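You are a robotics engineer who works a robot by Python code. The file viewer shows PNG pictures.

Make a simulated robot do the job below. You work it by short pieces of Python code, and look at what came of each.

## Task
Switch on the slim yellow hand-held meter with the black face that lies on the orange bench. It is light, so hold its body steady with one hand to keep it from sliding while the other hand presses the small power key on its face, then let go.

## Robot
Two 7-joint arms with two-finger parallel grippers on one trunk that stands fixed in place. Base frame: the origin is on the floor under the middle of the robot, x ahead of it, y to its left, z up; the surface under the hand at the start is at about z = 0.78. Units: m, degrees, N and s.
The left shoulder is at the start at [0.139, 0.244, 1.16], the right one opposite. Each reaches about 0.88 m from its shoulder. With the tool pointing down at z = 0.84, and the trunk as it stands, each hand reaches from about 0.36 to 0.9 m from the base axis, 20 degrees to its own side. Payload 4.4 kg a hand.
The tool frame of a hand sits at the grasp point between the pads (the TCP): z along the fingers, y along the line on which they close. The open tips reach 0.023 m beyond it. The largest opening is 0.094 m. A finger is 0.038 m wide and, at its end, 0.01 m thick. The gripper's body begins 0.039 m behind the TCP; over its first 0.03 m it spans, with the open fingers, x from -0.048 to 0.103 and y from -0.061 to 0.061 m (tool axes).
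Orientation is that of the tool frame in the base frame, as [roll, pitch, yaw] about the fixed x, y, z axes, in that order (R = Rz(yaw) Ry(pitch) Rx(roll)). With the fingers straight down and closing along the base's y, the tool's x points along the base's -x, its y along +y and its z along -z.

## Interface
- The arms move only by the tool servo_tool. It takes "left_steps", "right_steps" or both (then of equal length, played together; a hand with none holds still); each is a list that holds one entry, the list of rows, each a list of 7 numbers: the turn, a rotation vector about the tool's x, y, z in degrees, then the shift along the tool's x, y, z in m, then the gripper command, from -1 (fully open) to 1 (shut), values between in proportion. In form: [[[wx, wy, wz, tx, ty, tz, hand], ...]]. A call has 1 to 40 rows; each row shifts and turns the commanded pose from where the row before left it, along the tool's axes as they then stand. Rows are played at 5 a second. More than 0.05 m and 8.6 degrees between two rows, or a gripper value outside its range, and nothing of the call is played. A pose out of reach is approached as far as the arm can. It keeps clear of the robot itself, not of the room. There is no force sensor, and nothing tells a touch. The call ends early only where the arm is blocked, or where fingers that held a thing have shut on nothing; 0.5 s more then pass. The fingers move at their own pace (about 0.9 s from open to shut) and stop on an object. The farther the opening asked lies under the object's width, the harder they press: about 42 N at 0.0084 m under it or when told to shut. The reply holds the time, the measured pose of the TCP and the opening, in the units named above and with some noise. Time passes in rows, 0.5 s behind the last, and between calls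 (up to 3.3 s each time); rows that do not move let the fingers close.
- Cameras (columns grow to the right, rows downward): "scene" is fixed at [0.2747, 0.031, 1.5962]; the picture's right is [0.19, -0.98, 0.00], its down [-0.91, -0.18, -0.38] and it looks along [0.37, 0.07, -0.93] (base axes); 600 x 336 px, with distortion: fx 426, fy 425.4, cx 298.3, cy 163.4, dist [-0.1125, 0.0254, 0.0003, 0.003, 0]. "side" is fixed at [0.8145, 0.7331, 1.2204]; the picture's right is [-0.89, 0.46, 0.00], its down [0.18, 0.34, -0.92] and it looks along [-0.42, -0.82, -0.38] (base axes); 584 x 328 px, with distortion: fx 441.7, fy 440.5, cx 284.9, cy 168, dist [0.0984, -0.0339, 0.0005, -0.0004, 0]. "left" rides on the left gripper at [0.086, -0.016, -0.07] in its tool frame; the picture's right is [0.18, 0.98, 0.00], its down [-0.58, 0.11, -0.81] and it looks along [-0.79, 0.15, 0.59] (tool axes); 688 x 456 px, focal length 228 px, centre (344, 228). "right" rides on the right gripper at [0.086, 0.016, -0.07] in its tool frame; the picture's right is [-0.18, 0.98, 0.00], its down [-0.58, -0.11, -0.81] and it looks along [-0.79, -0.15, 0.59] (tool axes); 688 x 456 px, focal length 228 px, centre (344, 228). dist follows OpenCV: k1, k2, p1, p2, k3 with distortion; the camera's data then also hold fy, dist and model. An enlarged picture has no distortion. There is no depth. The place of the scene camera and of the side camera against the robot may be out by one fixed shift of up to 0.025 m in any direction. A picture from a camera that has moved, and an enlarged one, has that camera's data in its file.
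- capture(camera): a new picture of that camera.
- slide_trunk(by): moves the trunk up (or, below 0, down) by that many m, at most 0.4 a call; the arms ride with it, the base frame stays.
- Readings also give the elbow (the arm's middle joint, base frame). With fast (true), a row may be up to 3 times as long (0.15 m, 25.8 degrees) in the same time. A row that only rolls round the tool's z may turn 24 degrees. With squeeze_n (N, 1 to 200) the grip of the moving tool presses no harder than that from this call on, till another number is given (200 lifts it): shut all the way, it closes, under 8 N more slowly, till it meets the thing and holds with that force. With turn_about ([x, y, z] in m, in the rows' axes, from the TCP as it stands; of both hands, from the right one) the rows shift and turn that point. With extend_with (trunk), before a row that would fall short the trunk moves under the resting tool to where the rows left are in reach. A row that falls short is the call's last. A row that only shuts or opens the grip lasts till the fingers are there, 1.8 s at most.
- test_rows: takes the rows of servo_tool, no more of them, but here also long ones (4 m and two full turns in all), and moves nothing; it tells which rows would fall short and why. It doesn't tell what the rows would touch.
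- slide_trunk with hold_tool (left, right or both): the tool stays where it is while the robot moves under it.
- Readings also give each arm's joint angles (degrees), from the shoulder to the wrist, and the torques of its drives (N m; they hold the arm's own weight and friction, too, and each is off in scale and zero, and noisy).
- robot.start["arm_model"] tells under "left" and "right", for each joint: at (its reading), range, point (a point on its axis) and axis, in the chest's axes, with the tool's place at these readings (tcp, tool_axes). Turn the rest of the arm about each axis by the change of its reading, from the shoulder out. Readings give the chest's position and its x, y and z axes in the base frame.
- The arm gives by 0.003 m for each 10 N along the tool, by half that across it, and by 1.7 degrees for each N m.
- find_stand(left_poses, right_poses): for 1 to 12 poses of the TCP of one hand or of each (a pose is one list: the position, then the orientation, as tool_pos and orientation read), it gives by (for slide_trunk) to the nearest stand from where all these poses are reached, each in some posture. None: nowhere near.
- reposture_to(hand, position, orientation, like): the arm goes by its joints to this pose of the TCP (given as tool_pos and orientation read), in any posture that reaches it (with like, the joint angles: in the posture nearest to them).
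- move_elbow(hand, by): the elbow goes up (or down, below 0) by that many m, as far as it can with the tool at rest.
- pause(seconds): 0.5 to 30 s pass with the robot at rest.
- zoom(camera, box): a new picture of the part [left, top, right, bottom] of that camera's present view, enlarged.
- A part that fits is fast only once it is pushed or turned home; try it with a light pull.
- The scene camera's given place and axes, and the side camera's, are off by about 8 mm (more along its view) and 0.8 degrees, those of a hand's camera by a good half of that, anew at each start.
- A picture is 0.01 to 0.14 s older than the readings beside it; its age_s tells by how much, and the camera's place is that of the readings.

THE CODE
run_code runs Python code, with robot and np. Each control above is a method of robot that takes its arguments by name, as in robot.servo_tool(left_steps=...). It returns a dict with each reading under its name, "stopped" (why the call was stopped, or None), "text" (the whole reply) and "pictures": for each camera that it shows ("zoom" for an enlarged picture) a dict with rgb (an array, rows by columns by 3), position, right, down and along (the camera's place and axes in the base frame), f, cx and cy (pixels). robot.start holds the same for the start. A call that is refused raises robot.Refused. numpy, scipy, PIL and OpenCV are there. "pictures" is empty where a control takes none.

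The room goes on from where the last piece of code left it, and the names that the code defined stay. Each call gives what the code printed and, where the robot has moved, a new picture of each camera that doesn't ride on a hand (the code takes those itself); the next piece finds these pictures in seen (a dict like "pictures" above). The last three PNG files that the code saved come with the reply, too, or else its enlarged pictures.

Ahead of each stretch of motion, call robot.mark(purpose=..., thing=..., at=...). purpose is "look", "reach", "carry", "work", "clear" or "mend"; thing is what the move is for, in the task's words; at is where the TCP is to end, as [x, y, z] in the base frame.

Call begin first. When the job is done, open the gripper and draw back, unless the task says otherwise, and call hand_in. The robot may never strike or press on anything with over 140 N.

Request:
begin()

```text
The code runs in /workdir/runs/start0.
time_s: 0.0
left_tool_pos: [0.4984, 0.3991, 1.0184]
left_orientation: [-179.9, -0.1, -180.0]
left_finger_gap: 0.0941
left_joint angles: [36.7, 99.0, -19.9, 124.4, 96.3, -83.8, 41.8]
left_joint torques: [10.78, 16.27, 9.48, -1.22, 0.15, -0.06, 0.16]
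left_elbow: [0.2214, 0.6055, 1.2146]
right_tool_pos: [0.6513, -0.0877, 1.0295]
right_orientation: [180.0, 0.0, -180.0]
right_finger_gap: 0.0942
right_joint angles: [87.8, 46.4, -54.6, 98.0, 82.9, -102.1, 67.6]
right_joint torques: [27.44, 9.41, 12.65, 0.05, 0.2, -0.06, -0.01]
right_elbow: [0.4939, -0.3896, 1.1225]
trunk travel left (down, up): [-0.173, 0.215]
chest position: [0.1071, -0.0002, 1.1649]
chest axes: [[0.9558, -0.0002, -0.294], [0.0002, 1.0, 0.0], [0.294, -0.0001, 0.9558]]
at 0 s; pictures: scene, side
```

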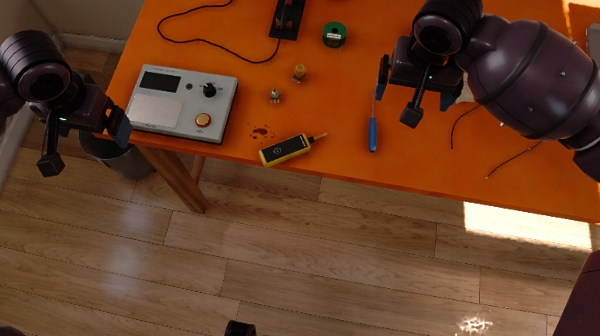

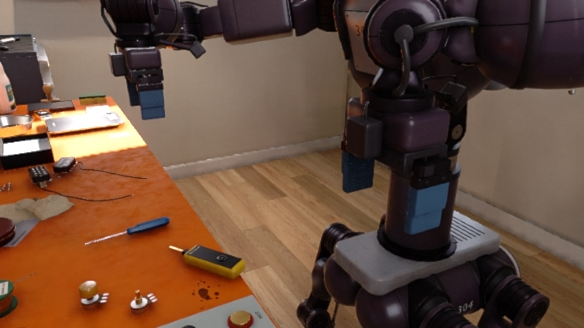

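```python
from PIL import Image
import json
print({k:v for k,v in robot.start.items() if k not in ('pictures','text')})
z1=robot.zoom(camera="scene", box=[245,115,345,180])
z2=robot.zoom(camera="side", box=[160,230,260,295])
def save(p,n): Image.fromarray(np.asarray(p['rgb']).astype(np.uint8)).save(n)
for z,n in ((z1,'a.png'),(z2,'b.png')):
    p=z['pictures']['zoom']; save(p,n); print({k:v for k,v in p.items() if k!='rgb'}, p['rgb'].shape)
```

```text
{'stopped': None, 'time_s': 0.0, 'left_tool_pos': [0.4984, 0.3991, 1.0184], 'left_orientation': [-179.9, -0.1, -180.0], 'left_finger_gap': 0.0941, 'left_joint angles': [36.7, 99.0, -19.9, 124.4, 96.3, -83.8, 41.8], 'left_joint torques': [10.78, 16.27, 9.48, -1.22, 0.15, -0.06, 0.16], 'left_elbow': [0.2214, 0.6055, 1.2146], 'right_tool_pos': [0.6513, -0.0877, 1.0295], 'right_orientation': [180.0, 0.0, -180.0], 'right_finger_gap': 0.0942, 'right_joint angles': [87.8, 46.4, -54.6, 98.0, 82.9, -102.1, 67.6], 'right_joint torques': [27.44, 9.41, 12.65, 0.05, 0.2, -0.06, -0.01], 'right_elbow': [0.4939, -0.3896, 1.1225], 'trunk travel left (down, up)': [-0.173, 0.215], 'chest position': [0.1071, -0.0002, 1.1649], 'chest axes': [[0.9558, -0.0002, -0.294], [0.0002, 1.0, 0.0], [0.294, -0.0001, 0.9558]], 'arm_model': {'left': {'at': [36.7, 99.0, -19.88, 124.39, 96.25, -83.8, 41.79], 'range': [[-66.0, 170.0], [-23.0, 147.0], [-147.0, 147.0], [2.0, 144.0], [-164.0, 164.0], [-115.0, 115.0], [-172.0, 172.0]], 'point': [[0.02, 0.1708, 0.0], [0.0331, 0.2435, 0.0041], [0.0426, 0.3535, 0.0247], [0.0952, 0.606, 0.0812], [0.1964, 0.5559, 0.1034], [0.3703, 0.4002, 0.1304], [0.3865, 0.4002, 0.0778]], 'axis': [[0.0, -0.9553, -0.2955], [0.8018, -0.1766, 0.5709], [-0.0851, -0.9793, -0.1834], [0.2836, 0.1526, -0.9467], [-0.7401, 0.6626, -0.1149], [-0.637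, -0.7455, -0.196], [-0.2941, 0.0001, 0.9558]], 'slides': [False, False, False, False, False, False, False], 'tcp': [0.4179, 0.4002, -0.0244], 'tool_axes': [[-0.9558, 0.0, -0.2941], [0.0001, 1.0, 0.0], [0.2941, -0.0001, -0.9558]]}, 'right': {'at': [87.81, 46.38, -54.63, 97.98, 82.87, -102.06, 67.64], 'range': [[-66.0, 170.0], [-23.0, 147.0], [-147.0, 147.0], [2.0, 144.0], [-164.0, 164.0], [-115.0, 115.0], [-172.0, 172.0]], 'point': [[0.02, -0.1708, 0.0], [0.0418, -0.2386, 0.0201], [0.1398, -0.292, 0.0327], [0.3817, -0.3899, 0.0725], [0.4435, -0.3011, 0.1116], [0.5127, -0.0885, 0.1843], [0.5288, -0.0885, 0.1317]], 'axis': [[0.0, -0.9553, 0.2955], [-0.0382, -0.2953, -0.9546], [0.8724, -0.4758, 0.1123], [-0.251, -0.2388, 0.9381], [0.2942, 0.9044, 0.309], [0.8839, -0.3805, 0.272], [0.294, -0.0002, -0.9558]], 'slides': [False, False, False, False, False, False, False], 'tcp': [0.5603, -0.0886, 0.0294], 'tool_axes': [[-0.9558, 0.0001, -0.294], [0.0002, 1.0, -0.0002], [0.294, -0.0002, -0.9558]]}}}
{'position': array([0.2747, 0.031 , 1.5962]), 'right': array([ 0.1943, -0.9809,  0.    ]), 'down': array([-0.9092, -0.1801, -0.3754]), 'along': array([ 0.3682,  0.073 , -0.9269]), 'f': 2165.4, 'cx': 317.2, 'cy': 247.2, 'age_s': 0.096} (332, 600, 3)
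{'position': array([0.8145, 0.7331, 1.2204]), 'right': array([-0.8885,  0.4589,  0.    ]), 'down': array([ 0.1755,  0.3398, -0.924 ]), 'along': array([-0.424 , -0.821 , -0.3825]), 'f': 2235.6, 'cx': 667.3, 'cy': -311.6, 'age_s': 0.086} (327, 584, 3)
at 0 s; pictures: a.png, b.png
```

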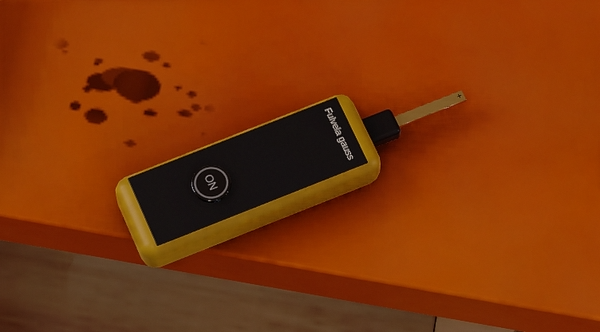

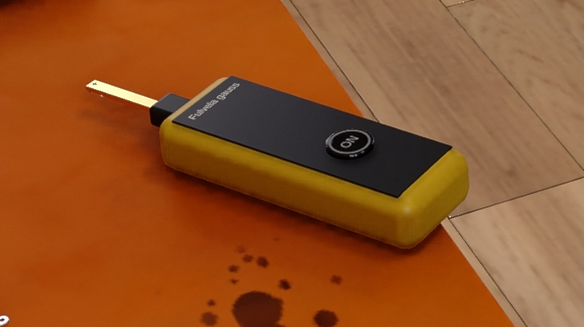

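```python
def ray(p,u,v):
    d=np.array(p['along'])+np.array(p['right'])*(u-p['cx'])/p['f']+np.array(p['down'])*(v-p['cy'])/p.get('fy',p['f'])
    return np.array(p['position'],float), d/np.linalg.norm(d)
def tri(rs):
    A=np.zeros((3,3));b=np.zeros(3)
    for o,d in rs:
        M=np.eye(3)-np.outer(d,d);A+=M;b+=M@o
    x=np.linalg.solve(A,b)
    return x,[np.linalg.norm((np.eye(3)-np.outer(d,d))@(x-o)) for o,d in rs]
def onz(p,u,v,z):
    o,d=ray(p,u,v); return o+d*(z-o[2])/d[2]
def proj(p,x):
    q=np.array(x)-np.array(p['position']); a=q@np.array(p['along'])
    return np.array([p['cx']+p['f']*(q@np.array(p['right']))/a, p['cy']+p.get('fy',p['f'])*(q@np.array(p['down']))/a])
np.set_printoptions(precision=4,suppress=True)
S=z1['pictures']['zoom'];D=z2['pictures']['zoom']
pts={'key':((211,182),(349,141)),'c1':((128,178),(398,198)),'c2':((157,245),(452,147)),'c3':((337,97),(171,121)),'c4':((367,162),(229,76)),'tip':((463,96),(90,84))}
for k,(a,b) in pts.items(): print(k,*tri([ray(S,*a),ray(D,*b)]))
L0=robot.capture(camera='left')['pictures']['left'];R0=robot.capture(camera='right')['pictures']['right']
save(L0,'l.png');save(R0,'r.png')
for p in (L0,R0): print({k:v for k,v in p.items() if k!='rgb'})
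```

```text
key [0.6167 0.1378 0.8013] [np.float64(0.007145115901550876), np.float64(0.007145115901550641)]
c1 [0.6127 0.1713 0.7989] [np.float64(0.006988949904350921), np.float64(0.006988949904350931)]
c2 [0.5866 0.1531 0.799 ] [np.float64(0.007214053890831548), np.float64(0.007214053890831547)]
c3 [0.6649 0.096  0.7988] [np.float64(0.006846472204389609), np.float64(0.00684647220438983)]
c4 [0.639  0.0783 0.7988] [np.float64(0.007316494136113506), np.float64(0.00731649413611339)]
tip [0.6804 0.0458 0.7891] [np.float64(0.006997125210409498), np.float64(0.006997125210409413)]
{'position': array([0.4125, 0.3841, 1.0903]), 'right': array([-0.1851,  0.9828,  0.001 ]), 'down': array([0.5809, 0.1085, 0.8067]), 'along': array([ 0.7926,  0.1499, -0.591 ]), 'f': 228.1, 'cx': 344.0, 'cy': 228.0, 'age_s': 0.088}
{'position': array([ 0.5652, -0.0729,  1.0996]), 'right': array([0.1841, 0.9829, 0.0005]), 'down': array([ 0.5804, -0.1091,  0.807 ]), 'along': array([ 0.7932, -0.1483, -0.5905]), 'f': 228.1, 'cx': 344.0, 'cy': 228.0, 'age_s': 0.1}
at 0 s; pictures: l.png, r.png
```

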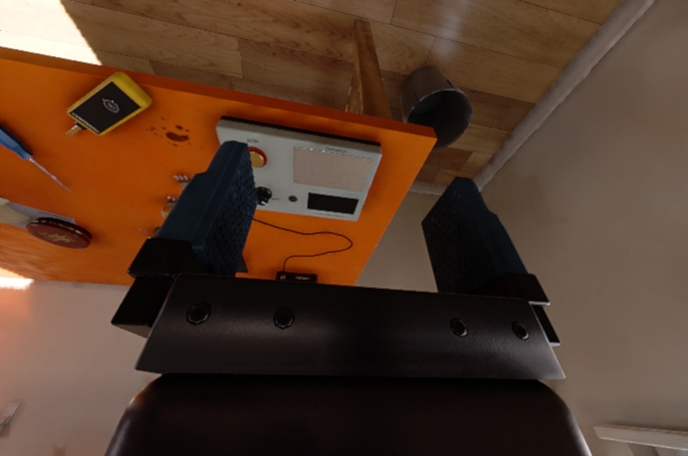

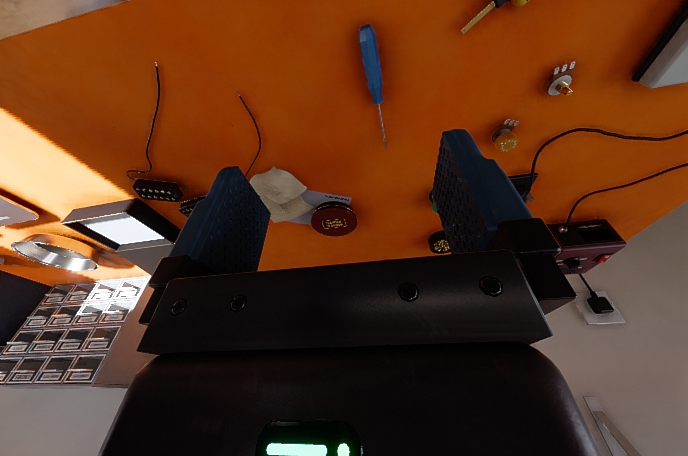

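```python
LZ=robot.zoom(camera='left',box=[50,55,190,150])['pictures']['zoom'];save(LZ,'a.png')
RZ=robot.zoom(camera='right',box=[440,0,640,160])['pictures']['zoom'];save(RZ,'b.png')
LZ2=robot.zoom(camera='left',box=[0,90,240,260])['pictures']['zoom'];save(LZ2,'c.png')
for p in (LZ,RZ,LZ2): print({k:v for k,v in p.items() if k!='rgb'},p['rgb'].shape)
```

```text
{'position': array([0.4125, 0.3841, 1.0903]), 'right': array([-0.1851,  0.9828,  0.001 ]), 'down': array([0.5809, 0.1085, 0.8067]), 'along': array([ 0.7926,  0.1499, -0.591 ]), 'f': 1094.8, 'cx': 1419.2, 'cy': 830.4, 'age_s': 0.088} (456, 688, 3)
{'position': array([ 0.5652, -0.0729,  1.0996]), 'right': array([0.1841, 0.9829, 0.0005]), 'down': array([ 0.5804, -0.1091,  0.807 ]), 'along': array([ 0.7932, -0.1483, -0.5905]), 'f': 650.0, 'cx': -214.6, 'cy': 649.8, 'age_s': 0.1} (456, 688, 3)
{'position': array([0.4125, 0.3841, 1.0903]), 'right': array([-0.1851,  0.9828,  0.001 ]), 'down': array([0.5809, 0.1085, 0.8067]), 'along': array([ 0.7926,  0.1499, -0.591 ]), 'f': 611.8, 'cx': 922.7, 'cy': 370.2, 'age_s': 0.088} (456, 688, 3)
at 0 s; pictures: a.png, b.png, c.png
```

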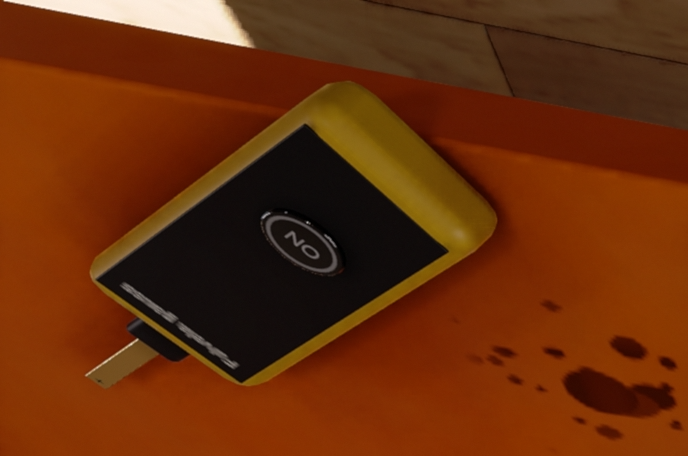

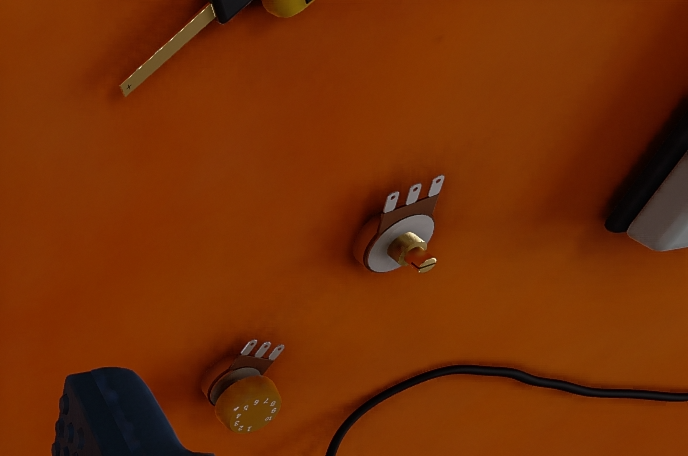

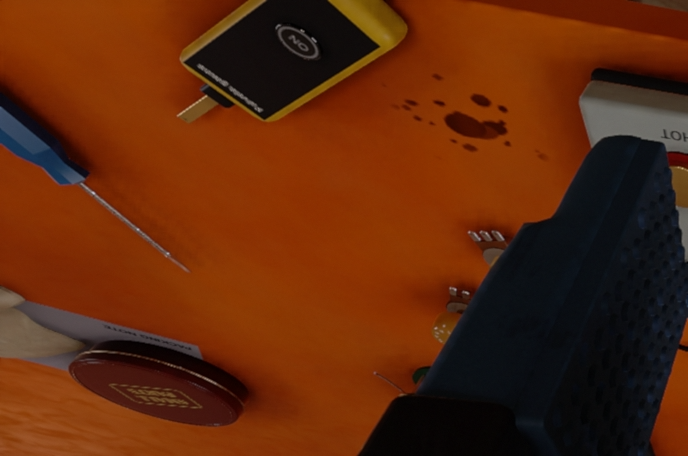

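```python
S2=robot.zoom(camera='scene',box=[240,55,400,160])['pictures']['zoom'];save(S2,'a.png')
D2=robot.zoom(camera='side',box=[50,205,240,320])['pictures']['zoom'];save(D2,'b.png')
RZ2=robot.zoom(camera='right',box=[300,10,480,160])['pictures']['zoom'];save(RZ2,'c.png')
```

```text
at 0 s; pictures: a.png, b.png, c.png
```

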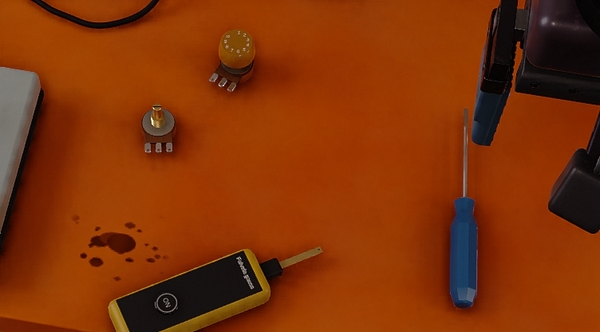

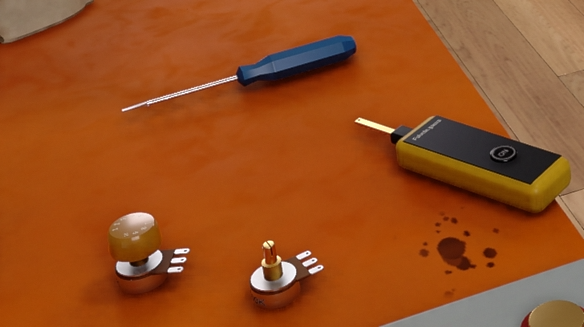

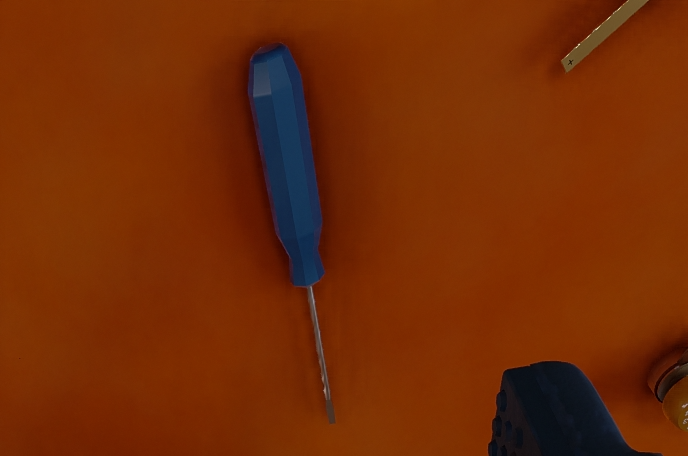

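```python
from scipy.optimize import least_squares
from scipy.spatial.transform import Rotation as Rot
def toolR(o): return Rot.from_euler('xyz',o,degrees=True).as_matrix()
RL0=toolR(robot.start['left_orientation']);RR0=toolR(robot.start['right_orientation'])
for p in (S,S2): p['cam']='scene';p['Rt']=np.eye(3)
for p in (D,D2): p['cam']='side';p['Rt']=np.eye(3)
for p in (LZ,LZ2,L0): p['cam']='left';p['Rt']=RL0
for p in (RZ,RZ2,R0): p['cam']='right';p['Rt']=RR0
obs={
'key':[(S,211,182),(D,349,141),(LZ,301,245)],
'c1':[(S,128,178),(D,398,198),(LZ,449,252)],
'c2':[(S,157,245),(D,452,147),(LZ,307,123)],
'c3':[(S,337,97),(D,171,121),(LZ,242,383)],
'c4':[(S,367,162),(D,229,76),(LZ,96,279)],
'plus':[(S,460,96),(D,95,85),(LZ,99,381),(RZ,129,87),(RZ2,570,62)],
's1':[(S,96,116),(D,325,318),(LZ,628,347)],
's2':[(S,151,56),(D,208,319),(LZ,609,432)],
's3':[(S,130,143),(D,337,279),(LZ,550,305)],
'sdtip':[(S2,466,109),(D2,122,110),(LZ2,188,271),(RZ2,332,423)],
'sdneck':[(S2,464.5,198),(D2,238,77),(LZ2,81,183),(RZ2,309,286)],
'pot':[(S2,157,108),(D2,268,243),(RZ,427,265)],
'lug':[(S2,158.5,149.5),(D2,313,260.5),(RZ,416,188)],
'lug2':[(S2,222.5,84),(D2,182,260),(RZ,266,345)],
}
cams=['scene','side','left','right']
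def corr(p,cp):
    c=cp[p['cam']];Rt=p['Rt']
    dR=Rot.from_rotvec(Rt@c[3:]).as_matrix()
    q=dict(p);q['position']=np.array(p['position'])+Rt@c[:3]
    for k in('right','down','along'): q[k]=dR@np.array(p[k])
    return q
def BA(obs,flat=(('s1','s2','s3'),('c1','c2','c3','c4'))):
    names=list(obs)
    X0=np.array([tri([ray(*o) for o in obs[n]])[0] for n in names])
    def unpack(x):
        return {c:x[6*i:6*i+6] for i,c in enumerate(cams)},x[24:27],dict(zip(names,x[27:].reshape(-1,3)))
    def res(x):
        cp,sh,X=unpack(x);r=[]
        for n in names:
            for p,u,v in obs[n]: r+=list((proj(corr(p,cp),X[n])-[u,v])/1.2)
        for c in cams:
            if c in('scene','side'): r+=list((cp[c][:3]-sh)/0.006)+list(cp[c][3:]/np.radians(0.55))
            else: r+=list(cp[c][:3]/0.003)+list(cp[c][3:]/np.radians(0.3))
        r+=list(sh/0.012)
        for g in flat:
            zz=np.array([X[n][2] for n in g]); r+=list((zz-zz.mean())/0.0003)
        return np.array(r)
    s=least_squares(res,np.r_[np.zeros(27),X0.ravel()],x_scale=0.01)
    cp,sh,X=unpack(s.x)
    cov=np.linalg.inv(s.jac.T@s.jac);sd=np.sqrt(np.diag(cov))[27:].reshape(-1,3)
    print('cost',s.cost,'maxres',abs(s.fun).max(),'shift',sh)
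    for c in cams: print(c,cp[c][:3],np.degrees(cp[c][3:]))
    for n,e in zip(names,sd): print(n,X[n],e)
    return cp,X
cp,X=BA(obs)
```

```text
cost 10.990237793425573 maxres 1.37106545169947 shift [-0.0156 -0.0016  0.0066]
scene [-0.0147 -0.0048  0.0093] [-0.1758  0.0378 -0.5165]
side [-0.0205  0.0011  0.0055] [-0.0928 -0.0042 -0.3201]
left [ 0.0002 -0.001   0.0009] [ 0.0639  0.1143 -0.0325]
right [-0.0012  0.0012 -0.0005] [-0.1471 -0.173   0.0655]
key [0.5972 0.1309 0.8065] [0.0025 0.0024 0.0032]
c1 [0.5937 0.1649 0.804 ] [0.0025 0.0024 0.0032]
c2 [0.5672 0.1471 0.8039] [0.0024 0.0024 0.0032]
c3 [0.6453 0.0885 0.8039] [0.0026 0.0025 0.0032]
c4 [0.6189 0.0706 0.8039] [0.0026 0.0025 0.0032]
plus [0.6594 0.0391 0.7951] [0.0027 0.0025 0.0033]
s1 [0.627  0.1874 0.7847] [0.0026 0.0024 0.0033]
s2 [0.6588 0.1707 0.7846] [0.0027 0.0024 0.0033]
s3 [0.6172 0.1707 0.7848] [0.0025 0.0024 0.0033]
sdtip [ 0.7894 -0.0462  0.7929] [0.0034 0.0029 0.0035]
sdneck [ 0.7183 -0.0531  0.7933] [0.0031 0.0029 0.0035]
pot [0.7364 0.166  0.8156] [0.003  0.0025 0.0032]
lug [0.7154 0.1619 0.7941] [0.0029 0.0025 0.0033]
lug2 [0.7765 0.1287 0.7937] [0.0032 0.0026 0.0034]
at 0 s; pictures: none, as the robot has not moved
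```

```python
G1=robot.zoom(camera='side',box=[320,90,480,250])['pictures']['zoom'];save(G1,'a.png')
G2=robot.zoom(camera='side',box=[80,0,220,130])['pictures']['zoom'];save(G2,'b.png')
G3=robot.zoom(camera='scene',box=[0,20,160,190])['pictures']['zoom'];save(G3,'c.png')
```

```text
at 0 s; pictures: a.png, b.png, c.png
```

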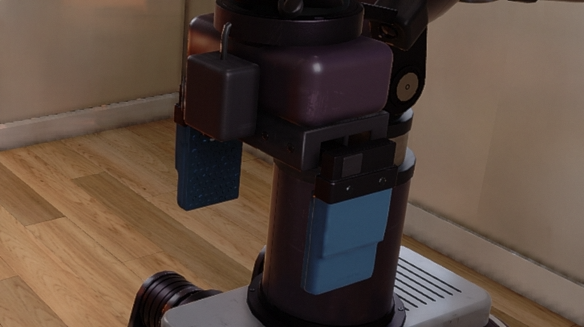

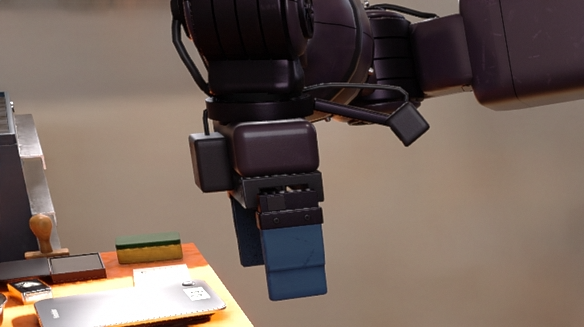

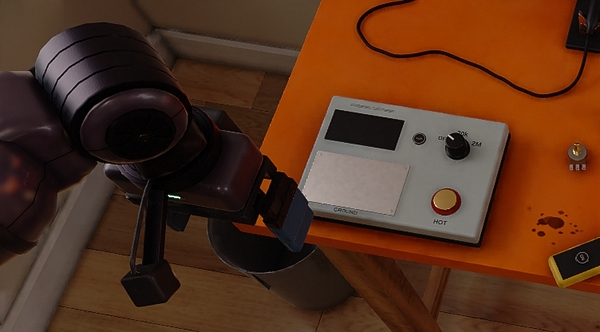

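```python
from scipy.spatial.transform import Slerp
ez=np.array([0,0,1.])
def frame(X):
    c=(X['c1']+X['c2']+X['c3']+X['c4'])/4
    u=(X['c3']+X['c4']-X['c1']-X['c2']);u[2]=0;u/=np.linalg.norm(u)
    n=np.cross(ez,u); zt=np.mean([X[k][2] for k in('s1','s2','s3')])
    return c,u,n,zt
def poses(X,a=50,b=32):
    c,u,n,zt=frame(X);a=np.radians(a);b=np.radians(b)
    RR=np.c_[-np.cos(a)*u+np.sin(a)*ez,n,-np.sin(a)*u-np.cos(a)*ez]
    RL=np.c_[-np.cos(b)*u-np.sin(b)*ez,n,np.sin(b)*u-np.cos(b)*ez]
    corner=c+0.033*u;corner[2]=zt+0.003
    pR=corner-RR@[-0.019,0,0.023]
    pL=X['key']-RL@[0.019,0,0.023]
    return pR,RR,pL,RL
c,u,n,zt=frame(X);pR,RR,pL,RL=poses(X)
print(c,u,n,zt,np.linalg.det(RR),np.linalg.det(RL));print(pR,pL)
def row(p0,R0_,p1,R1,h): return list(np.degrees(Rot.from_matrix(R0_.T@R1).as_rotvec()))+list(R0_.T@(p1-p0))+[float(h)]
def rows_of(p0,R0_,path):
    out=[]
    for p,R,h in path:
        out.append([float(v) for v in row(p0,R0_,p,R,h)]);p0,R0_=p,R
    return out
def seg(p0,R0_,p1,R1,h0,h1,N,ctrl=None):
    sl=Slerp([0,1],Rot.from_matrix([R0_,R1]));out=[]
    for i in range(1,N+1):
        t=i/N;s=0.5-0.5*np.cos(np.pi*t);s=0.75*s+0.25*t
        p=p0+(p1-p0)*s if ctrl is None else (1-s)**2*p0+2*s*(1-s)*ctrl+s*s*p1
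        out.append((p,sl(min(s,1)).as_matrix(),h0+(h1-h0)*min(1,t*1.4)))
    return out
st=robot.start
cur={h:(np.array(st[h+'_tool_pos']),toolR(st[h+'_orientation'])) for h in('left','right')}
preR=pR+0.05*ez+0.015*u; preL=pL+0.055*ez-0.03*u
tl=rows_of(*cur['left'],[(preL,RL,1),(preL,RL,1),(preL,RL,1),(pL+0.01*ez,RL,1),(pL-0.004*ez,RL,1)])
tr=rows_of(*cur['right'],[(preR,RR,-.5),(pR,RR,-.5),(pR,RR,.2),(pR,RR,.2),(pR,RR,.2)])
print(robot.test_rows(left_steps=[tl],right_steps=[tr])['text'])
K=robot.zoom(camera='side',box=[195,243,245,275])['pictures']['zoom'];save(K,'a.png')
```

```text
[0.6062 0.1178 0.8039] [ 0.5596 -0.8287  0.    ] [ 0.8287  0.5596 -0.    ] 0.7847053242766032 1.0 1.0
[0.6277 0.0859 0.817 ] [0.5994 0.1277 0.836 ]
every row is in reach
at 0 s; pictures: scene, side, a.png
```

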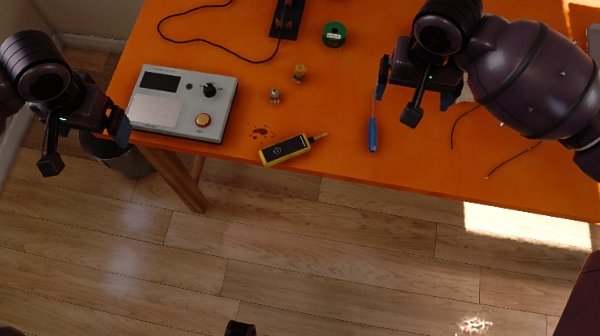

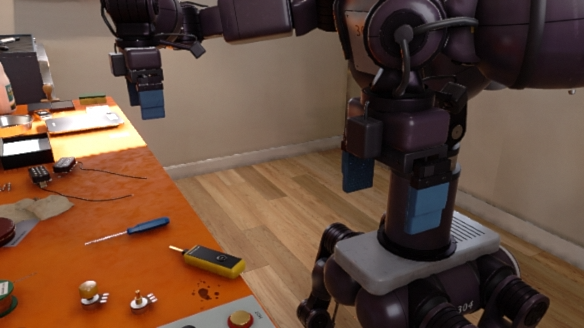

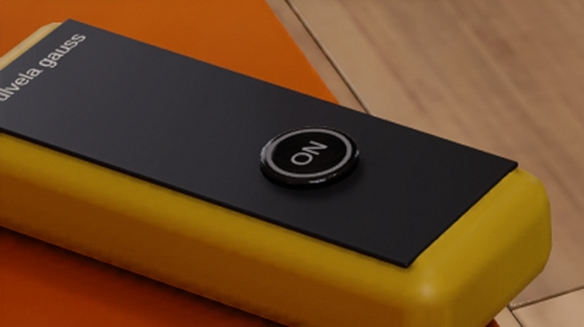

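```python
N=15
pl=seg(*cur['left'],preL,RL,-1,1,N);pr=seg(*cur['right'],preR,RR,-1,-0.5,N)
rl=rows_of(*cur['left'],pl);rr=rows_of(*cur['right'],pr)
t=robot.test_rows(left_steps=[rl],right_steps=[rr])['text'];print(t)
if 'every row' in t:
    robot.mark(purpose='reach',thing='slim yellow hand-held meter',at=[float(v) for v in pR])
    r=robot.servo_tool(left_steps=[rl],right_steps=[rr]);print(r['text'])
    cur['left']=(preL,RL);cur['right']=(preR,RR)
    print(preL,Rot.from_matrix(RL).as_euler('xyz',degrees=True),preR,Rot.from_matrix(RR).as_euler('xyz',degrees=True))
    L1=robot.capture(camera='left')['pictures']['left'];R1=robot.capture(camera='right')['pictures']['right']
    save(L1,'l.png');save(R1,'r.png')
```

```text
every row is in reach
time_s: 3.5
left_tool_pos: [0.5844, 0.1529, 0.8914]
left_orientation: [-180.0, 31.9, 124.1]
left_finger_gap: 0.0001
left_joint angles: [49.5, 57.8, -40.2, 120.2, 61.4, -66.0, 5.8]
left_joint torques: [16.54, 9.95, 9.25, 3.89, 0.01, 0.51, 0.24]
left_elbow: [0.3433, 0.5119, 0.9969]
right_tool_pos: [0.6353, 0.0712, 0.8673]
right_orientation: [-179.6, -49.8, 123.8]
right_finger_gap: 0.072
right_joint angles: [71.3, 22.9, -49.0, 70.0, 101.8, -79.3, 103.5]
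right_joint torques: [28.28, 6.74, 10.68, 4.81, 0.87, 0.13, -0.05]
right_elbow: [0.4655, -0.282, 0.9715]
left joints allow a turn about the tool's z of: [190.0, -220.0]
right joints allow a turn about the tool's z of: [70.0, -270.0]
trunk travel left (down, up): [-0.173, 0.215]
chest position: [0.1071, -0.0002, 1.1649]
chest axes: [[0.9558, 0.0, -0.2939], [0.0, 1.0, 0.0], [0.2939, 0.0, 0.9558]]
[0.5826 0.1526 0.891 ] [180.      32.     124.0299] [0.6361 0.0735 0.867 ] [180.     -50.     124.0299]
at 4 s; pictures: scene, side, l.png, r.png
```

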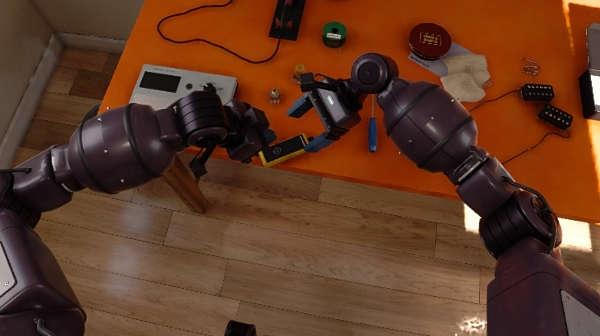

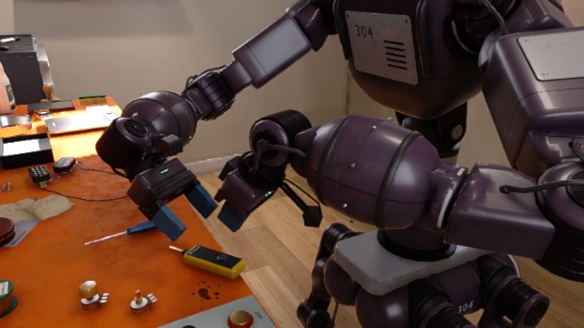

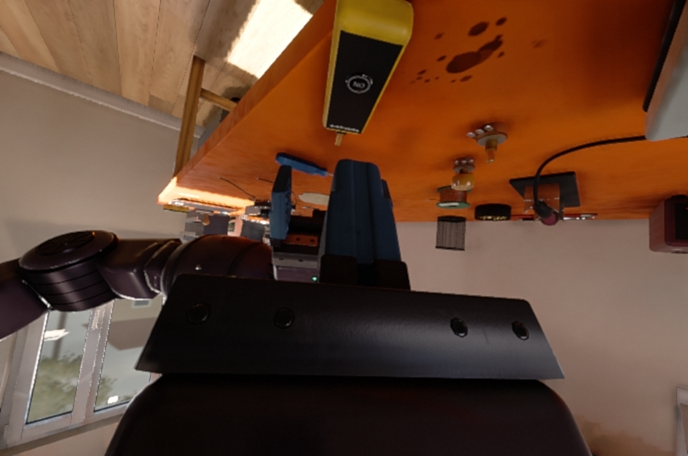

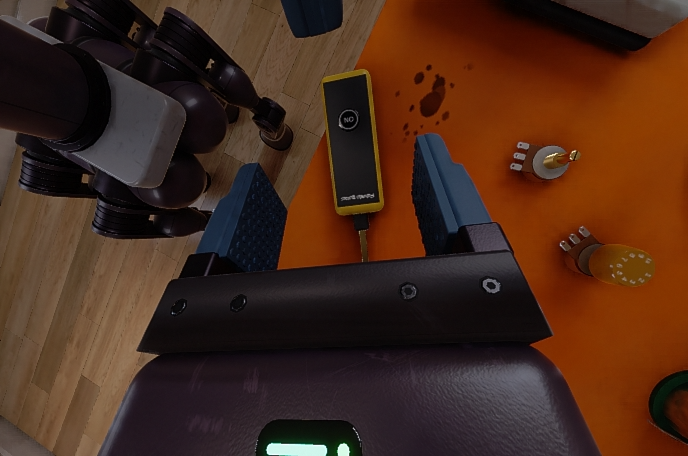

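```python
def hz(cam,box,name):
    z=robot.zoom(camera=cam,box=box);p=z['pictures']['zoom'];save(p,name);p['cam']=cam
    if cam in('left','right'):
        p['Rt']=toolR(z.get(cam+'_orientation',r[cam+'_orientation']))
        print(cam,z.get(cam+'_tool_pos'),z.get(cam+'_orientation'),p['position'])
    else: p['Rt']=np.eye(3)
    return p
LA=hz('left',[300,10,540,170],'a.png')
RA=hz('right',[270,55,510,215],'b.png')
RB=hz('right',[470,120,680,260],'c.png')
for nm,p in(('LA',LA),('RA',RA),('RB',RB)):
    print(nm,{k:np.round(proj(corr(p,cp),X[k])).tolist() for k in X})
```

```text
left None None [0.5096 0.2347 0.9062]
right None None [0.6476 0.084  0.9767]
right None None [0.6476 0.084  0.9767]
LA {'key': [144.0, 226.0], 'c1': [264.0, 119.0], 'c2': [88.0, 76.0], 'c3': [158.0, 359.0], 'c4': [59.0, 341.0], 'plus': [95.0, 388.0], 's1': [473.0, 73.0], 's2': [447.0, 207.0], 's3': [365.0, 91.0], 'sdtip': [166.0, 498.0], 'sdneck': [69.0, 467.0], 'pot': [520.0, 437.0], 'lug': [488.0, 351.0], 'lug2': [452.0, 435.0]}
RA {'key': [213.0, 182.0], 'c1': [262.0, 52.0], 'c2': [140.0, 78.0], 'c3': [303.0, 418.0], 'c4': [184.0, 433.0], 'plus': [266.0, 598.0], 's1': [414.0, 63.0], 's2': [491.0, 170.0], 's3': [352.0, 107.0], 'sdtip': [533.0, 1072.0], 'sdneck': [299.0, 960.0], 'pot': [853.0, 284.0], 'lug': [691.0, 283.0], 'lug2': [849.0, 513.0]}
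RB {'key': [-409.0, -3.0], 'c1': [-352.0, -152.0], 'c2': [-491.0, -122.0], 'c3': [-306.0, 266.0], 'c4': [-442.0, 283.0], 'plus': [-348.0, 472.0], 's1': [-178.0, -140.0], 's2': [-91.0, -17.0], 's3': [-249.0, -89.0], 'sdtip': [-43.0, 1013.0], 'sdneck': [-310.0, 885.0], 'pot': [323.0, 113.0], 'lug': [138.0, 111.0], 'lug2': [319.0, 375.0]}
at 4 s; pictures: a.png, b.png, c.png
```

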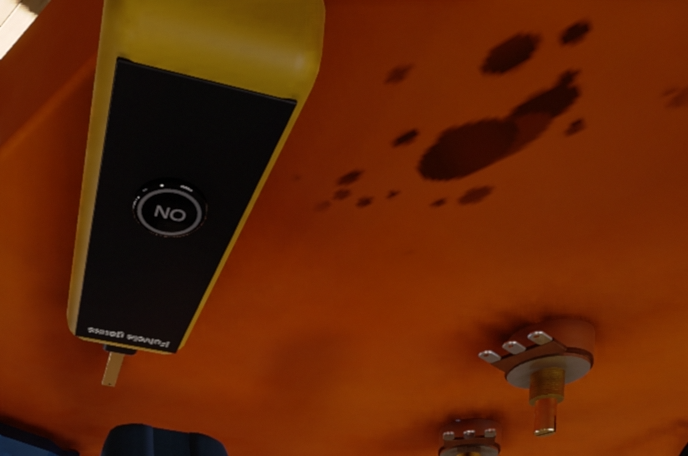

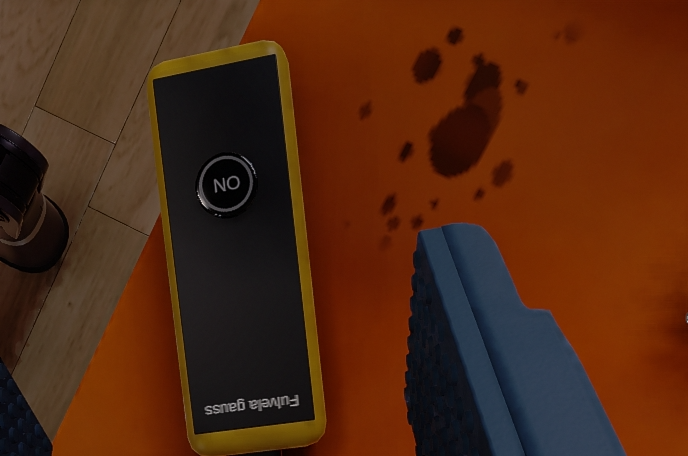

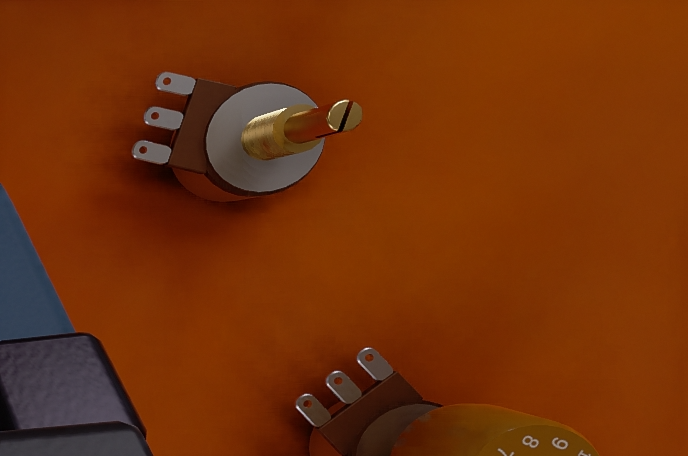

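```python
add={'key':[(LA,170,213),(RA,227,184)],'c1':[(LA,296,101),(RA,276,54)],'c2':[(LA,117,58),(RA,153,80)],
'c3':[(LA,176,353),(RA,315,419)],'c4':[(LA,75,335),(RA,195,435)],
's1':[(LA,510,54),(RA,427,65)],'s2':[(LA,475,195),(RA,503,173)],'s3':[(LA,398,74),(RA,365,110)],
'pot':[(LA,545,432),(RB,345,116)],'lug':[(LA,510,344),(RB,156,115)],'lug2':[(RB,337,381)],'plus':[(LA,109,383)]}
obs2={k:obs[k]+add.get(k,[]) for k in obs}
cp,X=BA(obs2)
pl_=np.array(r['left_tool_pos']);Rl_=toolR(r['left_orientation']);pr_=np.array(r['right_tool_pos']);Rr_=toolR(r['right_orientation'])
print('cam in tool',Rl_.T@(LA['position']-pl_),Rr_.T@(RA['position']-pr_), RL0.T@(L0['position']-st['left_tool_pos']),RR0.T@(R0['position']-st['right_tool_pos']))
print('left seam',proj(corr(LA,cp),pl_+Rl_@[0.019,0,0.023]),proj(LA,pl_+Rl_@[0.019,0,0.023]))
print('right corner',proj(corr(RA,cp),pr_+Rr_@[0.019,0.036,0.023]),proj(RA,pr_+Rr_@[0.019,0.036,0.023]))
print(frame(X));print(poses(X)[0],poses(X)[2])
print(robot.capture(camera='side')['text'])
DA=hz('side',[140,170,280,290],'a.png')
for y in(-0.01,0.01):
  for x in(-.019,.019): print('L',x,y,proj(corr(DA,cp),pl_+Rl_@[x,y,0.023]))
for y in(-0.036,0.046):
  for x in(-.019,.019): print('R',x,y,proj(corr(DA,cp),pr_+Rr_@[x,y,0.023]))
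```

```text
cost 20.222438499725843 maxres 1.941786502019234 shift [-0.0129 -0.0016  0.0037]
scene [-0.0108 -0.0029  0.006 ] [-0.3159  0.0257 -0.5893]
side [-0.0181 -0.0008  0.0024] [-0.1112 -0.0792 -0.2899]
left [-0.0046 -0.0024  0.0058] [0.201  0.0363 0.0433]
right [-0.0041  0.0012  0.0001] [ 0.0518 -0.1596  0.1132]
key [0.601  0.1304 0.8042] [0.0006 0.0006 0.0012]
c1 [0.5973 0.1641 0.8019] [0.0006 0.0006 0.0012]
c2 [0.571  0.1464 0.8019] [0.0005 0.0005 0.0012]
c3 [0.6487 0.088  0.8019] [0.0007 0.0006 0.0012]
c4 [0.6225 0.0701 0.8019] [0.0007 0.0006 0.0012]
plus [0.6628 0.0385 0.7928] [0.0007 0.0006 0.0012]
s1 [0.6305 0.1865 0.7825] [0.0006 0.0006 0.0013]
s2 [0.6622 0.1697 0.7825] [0.0007 0.0007 0.0013]
s3 [0.6209 0.1698 0.7826] [0.0006 0.0006 0.0013]
sdtip [ 0.7929 -0.0472  0.7908] [0.0013 0.0009 0.0015]
sdneck [ 0.7219 -0.054   0.791 ] [0.0011 0.0008 0.0014]
pot [0.7398 0.1654 0.8134] [0.0008 0.0008 0.0014]
lug [0.7187 0.1611 0.7921] [0.0008 0.0008 0.0014]
lug2 [0.7798 0.1278 0.7917] [0.001  0.0009 0.0015]
cam in tool [ 0.0853 -0.0161 -0.0705] [ 0.086   0.0169 -0.0678] [ 0.086  -0.0151 -0.0717] [ 0.0861  0.0148 -0.0701]
left seam [172.0337 414.9385] [148.1669 413.2232]
right corner [402.756  242.7444] [407.7999 266.4987]
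(array([0.6099, 0.1171, 0.8019]), array([ 0.5595, -0.8288,  0.    ]), array([ 0.8288,  0.5595, -0.    ]), np.float64(0.782525923086892))
[0.6314 0.0853 0.8149] [0.6032 0.1271 0.8337]
taken
L -0.019 -0.01 [325.8748 118.8283]
L 0.019 -0.01 [372.8568 161.4888]
L -0.019 0.01 [305.5424 133.3702]
L 0.019 0.01 [353.4365 177.1682]
R -0.019 -0.036 [277.5067 137.6936]
R 0.019 -0.036 [305.3343 106.2643]
R -0.019 0.046 [191.8096 198.1138]
R 0.019 0.046 [219.5973 165.583 ]
at 4 s; pictures: a.png
```

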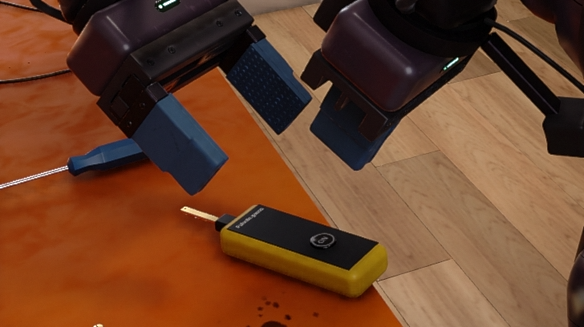

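```python
LF=hz('left',[260,140,460,300],'a.png')
RF=hz('right',[190,0,520,220],'b.png')
RF2=hz('right',[260,0,380,80],'c.png')
def camT(p): return np.c_[p['right'],p['down'],p['along']]
mount={'left':(RL0.T@(L0['position']-st['left_tool_pos']),RL0.T@camT(L0)),'right':(RR0.T@(R0['position']-st['right_tool_pos']),RR0.T@camT(R0))}
def tool_of(p):
    t,M=mount[p['cam']];R=Rot.from_matrix(camT(p)@M.T).as_matrix();return p['position']-R@t,R
for p in(L1,LA,LF,R1,RA,RF):
    t,R=tool_of(dict(p,cam=p.get('cam','left' if p is L1 else 'right')));print(t,Rot.from_matrix(R).as_euler('xyz',degrees=True))
tl_,Rl_=tool_of(LF);tr_,Rr_=tool_of(RF)
for z in(0.023,0,-0.02): print('seam',z,proj(corr(LF,cp),tl_+Rl_@[0.019,0,z]),proj(LF,tl_+Rl_@[0.019,0,z]))
for y in(-.036,.036):
  for x in(-.019,.019): print('R',x,y,proj(corr(RF,cp),tr_+Rr_@[x,y,0.023]),proj(RF,tr_+Rr_@[x,y,0.023]))
for x in(-.019,.019): print('left seam in right cam',x,proj(corr(RF2,cp),tl_+Rl_@[x,0,0.023]),proj(RF2,tl_+Rl_@[x,0,0.023]))
```

```text
left None None [0.5096 0.2347 0.9062]
right None None [0.6476 0.084  0.9767]
right None None [0.6476 0.084  0.9767]
[0.5842 0.1512 0.8907] [-179.8598   31.8558  124.0979]
[0.5842 0.1512 0.8907] [-179.8598   31.8558  124.0979]
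[0.5842 0.1512 0.8907] [-179.8598   31.8558  124.0979]
[0.6359 0.0739 0.8658] [-179.5764  -49.926   123.8518]
[0.6359 0.0739 0.8658] [-179.5764  -49.926   123.8518]
[0.6359 0.0739 0.8658] [-179.5764  -49.926   123.8518]
seam 0.023 [334.5561  41.744 ] [311.4148  40.2092]
seam 0 [339.7985 143.1381] [313.5869 134.5579]
seam -0.02 [345.8184 259.5691] [316.0326 240.7866]
R -0.019 -0.036 [214.1737 435.5878] [221.9219 444.7675]
R 0.019 -0.036 [155.7698 333.4077] [167.495  347.4284]
R -0.019 0.036 [458.9311 404.2835] [461.5462 415.0973]
R 0.019 0.036 [466.962  281.9296] [470.3377 299.3497]
left seam in right cam -0.019 [335.6931 275.3591] [366.5386 346.6869]
left seam in right cam 0.019 [349.1035  38.3139] [374.6363 106.9896]
at 4 s; pictures: a.png, b.png, c.png
```

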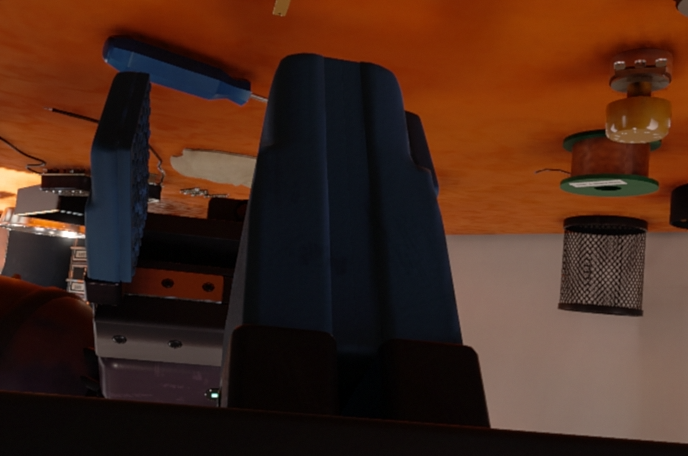

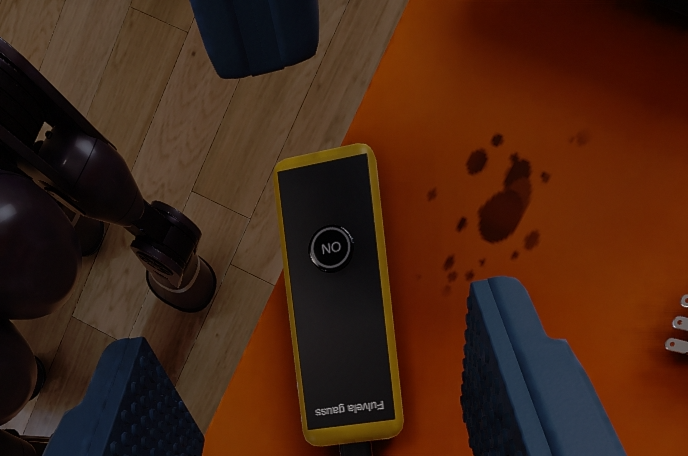

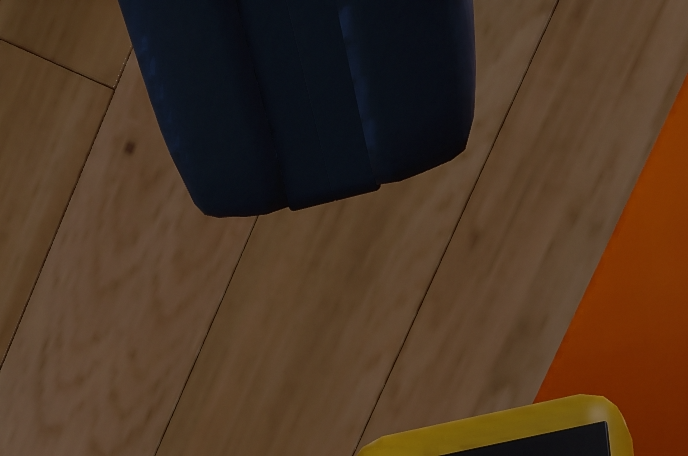

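```python
fob=[(LF,342,58,'left',1,0),(RF2,336,197,'left',-1,0),(RF,143,337,'right',1,-1),(RF,472,282,'right',1,1),(LF,147,73,'right',-1,-1),(DA,278,135,'right',-1,-1),(DA,310,101,'right',1,-1)]
TP={'left':((tl_+pl_)/2,Rl_),'right':((tr_+preR)/2,Rr_)}
def BA2(obs,fob,flat=(('s1','s2','s3'),('c1','c2','c3','c4'))):
    names=list(obs);X0=np.array([X[n] for n in names])
    def unpack(x): return {c:x[6*i:6*i+6] for i,c in enumerate(cams)},x[24:27],x[27:30],dict(zip(names,x[30:].reshape(-1,3)))
    def res(x):
        cp,sh,g,Y=unpack(x);r=[]
        for p,u_,v_,h,sx,sy in fob:
            P=TP[h][0]+TP[h][1]@[sx*g[0],sy*(0.036+g[2]),g[1]]
            r+=list((proj(corr(p,cp),P)-[u_,v_])*np.linalg.norm(P-p['position'])/p['f']/0.0008)
        for n_ in names:
            for p,u_,v_ in obs[n_]: r+=list((proj(corr(p,cp),Y[n_])-[u_,v_])/2.0)
        for c in cams:
            if c in('scene','side'): r+=list((cp[c][:3]-sh)/0.006)+list(cp[c][3:]/np.radians(0.55))
            else: r+=list(cp[c][:3]/0.003)+list(cp[c][3:]/np.radians(0.3))
        r+=list(sh/0.012)+list((g-[0.018,0.023,0.001])/0.002)
        for gg in flat:
            zz=np.array([Y[n_][2] for n_ in gg]); r+=list((zz-zz.mean())/0.0003)
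        return np.array(r)
    s=least_squares(res,np.r_[np.zeros(27),0.018,0.023,0.001,X0.ravel()],x_scale=0.01)
    cp,sh,g,Y=unpack(s.x);print(s.cost,g,s.fun[:2*len(fob)])
    for c in cams: print(c,cp[c][:3],np.degrees(cp[c][3:]))
    return cp,g,Y
cp2,g,Y=BA2(obs2,fob)
print(Y['key'],frame(Y))
```

```text
22.451355740870053 [0.0194 0.0208 0.0016] [-0.9816 -0.1716 -1.4383  0.8071 -0.8286 -0.5024  1.3075 -0.1639  0.6136
 -0.131   0.2782 -0.1044 -2.4945  1.3086]
scene [-0.0121 -0.0046  0.0047] [-0.3023 -0.089  -0.3576]
side [-0.0178  0.0006  0.0005] [-0.0952  0.1865 -0.0488]
left [-0.0038 -0.0026  0.0065] [ 0.1747  0.1    -0.1861]
right [-0.0054  0.0017  0.0004] [ 0.2165 -0.096  -0.0611]
[0.6014 0.1303 0.8024] (array([0.6104, 0.1171, 0.8   ]), array([ 0.563 , -0.8265,  0.    ]), array([ 0.8265,  0.563 , -0.    ]), np.float64(0.7806172953731978))
at 4 s; pictures: none, as the robot has not moved
```

```python
XF={k:0.35*X[k]+0.65*Y[k] for k in X}
c,u,n,zt=frame(XF);pR,RR2,pL,RL2=poses(XF);print(pR,pL,zt,XF['key'])
pr=seg(*cur['right'],pR,RR2,-0.5,-0.2,6,ctrl=pR+0.025*ez)
rr=rows_of(*cur['right'],pr)+[[0,0,0,0,0,0,1.0]]
robot.mark(purpose='reach',thing="meter's body",at=[float(v) for v in pR])
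r=robot.servo_tool(right_steps=[rr],squeeze_n=20);print(r['text'])
cur['right']=(pR,RR2)
RC=hz('right',[230,0,470,220],'a.png');LC=hz('left',[260,10,480,200],'b.png');DC=hz('side',[140,170,280,290],'c.png')
for nm,p in(('RC',RC),('LC',LC),('DC',DC)):
    print(nm,{k:np.round(proj(corr(p,cp2),Y[k])).tolist() for k in('key','c1','c2','c3','c4')})
```

```text
[0.6318 0.0853 0.8136] [0.6035 0.1271 0.8326] 0.7812853150729907 [0.6013 0.1304 0.803 ]
time_s: 6.6
left_tool_pos: [0.5842, 0.153, 0.8914]
left_orientation: [-180.0, 31.9, 124.1]
left_finger_gap: 0.0001
left_joint angles: [49.4, 57.8, -40.1, 120.3, 61.4, -66.0, 5.9]
left_joint torques: [17.01, 10.54, 9.22, 3.59, 0.09, 0.47, 0.18]
left_elbow: [0.3433, 0.5119, 0.9969]
right_tool_pos: [0.632, 0.0828, 0.8124]
right_orientation: [179.8, -49.7, 124.4]
right_finger_gap: 0.0372
right_joint angles: [69.0, 19.0, -50.4, 63.6, 99.5, -77.0, 97.6]
right_joint torques: [27.8, 5.13, 9.95, 4.35, 0.95, 0.06, 0.0]
right_elbow: [0.458, -0.2631, 0.9533]
right joints allow a turn about the tool's z of: [70.0, -270.0]
trunk travel left (down, up): [-0.173, 0.215]
chest position: [0.1071, -0.0002, 1.1649]
chest axes: [[0.9558, 0.0, -0.2939], [0.0, 1.0, 0.0], [0.2939, 0.0, 0.9558]]
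right None None [0.6448 0.0954 0.9234]
left None None [0.5094 0.2348 0.9062]
RC {'key': [300.0, 212.0], 'c1': [352.0, 75.0], 'c2': [225.0, 104.0], 'c3': [393.0, 459.0], 'c4': [271.0, 473.0]}
LC {'key': [317.0, 180.0], 'c1': [424.0, 86.0], 'c2': [274.0, 49.0], 'c3': [323.0, 297.0], 'c4': [238.0, 282.0]}
DC {'key': [323.0, 240.0], 'c1': [349.0, 270.0], 'c2': [379.0, 243.0], 'c3': [227.0, 229.0], 'c4': [259.0, 204.0]}
at 7 s; pictures: scene, side, a.png, b.png, c.png
```

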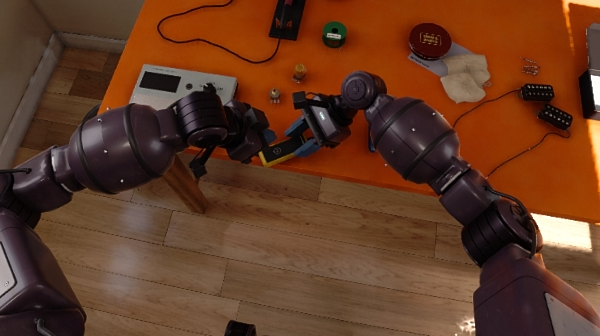

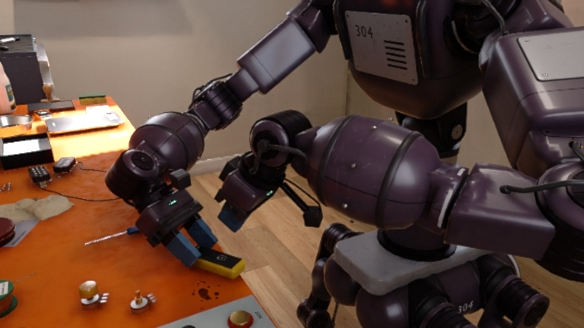

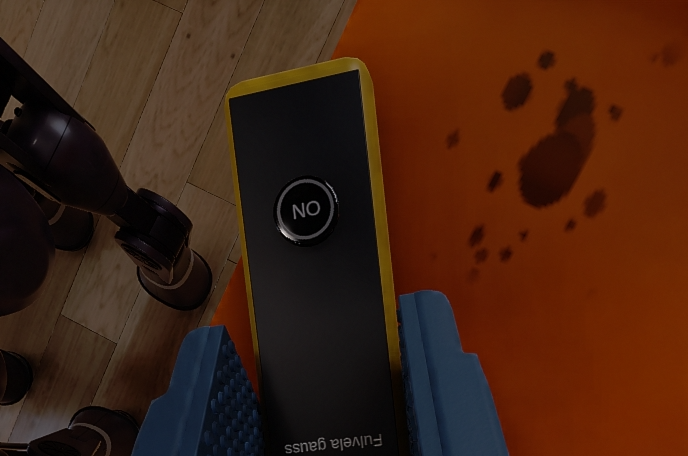

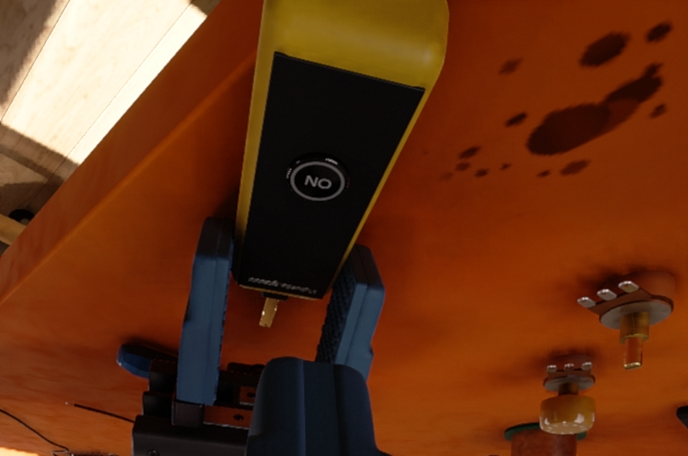

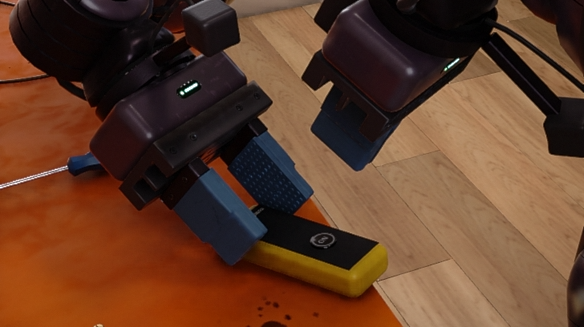

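```python
cur['left']=(np.array(r['left_tool_pos']),toolR(r['left_orientation']))
above=pL+0.006*ez;bottom=pL-0.005*ez
p0=cur['left'][0];ctrl=pL+0.03*ez
path=[]
sl=Slerp([0,1],Rot.from_matrix([cur['left'][1],RL2]))
for s in(0.08,0.26,0.48,0.70,0.88,1.0):
    path.append(((1-s)**2*p0+2*s*(1-s)*ctrl+s*s*above,sl(s).as_matrix(),1))
for dz in(0.002,-0.001,-0.0033,-0.005): path.append((pL+dz*ez,RL2,1))
rl=rows_of(*cur['left'],path)
t=robot.test_rows(left_steps=[rl])['text'];print(t)
if 'every row' in t:
    robot.mark(purpose='work',thing='small power key',at=[float(v) for v in bottom])
    r=robot.servo_tool(left_steps=[rl]);print(r['text']);print(bottom)
    cur['left']=(bottom,RL2)
    RC=hz('right',[230,0,470,220],'a.png');LC=hz('left',[280,90,440,210],'b.png');DC=hz('side',[170,220,260,285],'c.png')
```

```text
every row is in reach
time_s: 8.9
left_tool_pos: [0.6029, 0.1281, 0.829]
left_orientation: [179.9, 32.0, 124.2]
left_finger_gap: 0.0001
left_joint angles: [49.0, 50.8, -44.7, 111.7, 55.6, -62.1, 3.2]
left_joint torques: [15.92, 9.01, 7.4, 4.35, 0.27, 0.22, 0.19]
left_elbow: [0.3548, 0.4807, 0.9604]
right_tool_pos: [0.6319, 0.0828, 0.8124]
right_orientation: [179.8, -49.7, 124.4]
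right_finger_gap: 0.0377
right_joint angles: [69.0, 19.0, -50.4, 63.6, 99.5, -77.0, 97.6]
right_joint torques: [27.4, 4.66, 10.11, 4.33, 1.11, 0.11, -0.07]
right_elbow: [0.4543, -0.2655, 0.9514]
left joints allow a turn about the tool's z of: [310.0, -220.0]
trunk travel left (down, up): [-0.173, 0.215]
chest position: [0.1069, -0.0002, 1.165]
chest axes: [[0.956, 0.0, -0.2935], [0.0, 1.0, 0.0], [0.2935, 0.0, 0.956]]
[0.6035 0.1271 0.8276]
right None None [0.6446 0.0954 0.9234]
left None None [0.529  0.2087 0.8445]
at 9 s; pictures: scene, side, a.png, b.png, c.png
```

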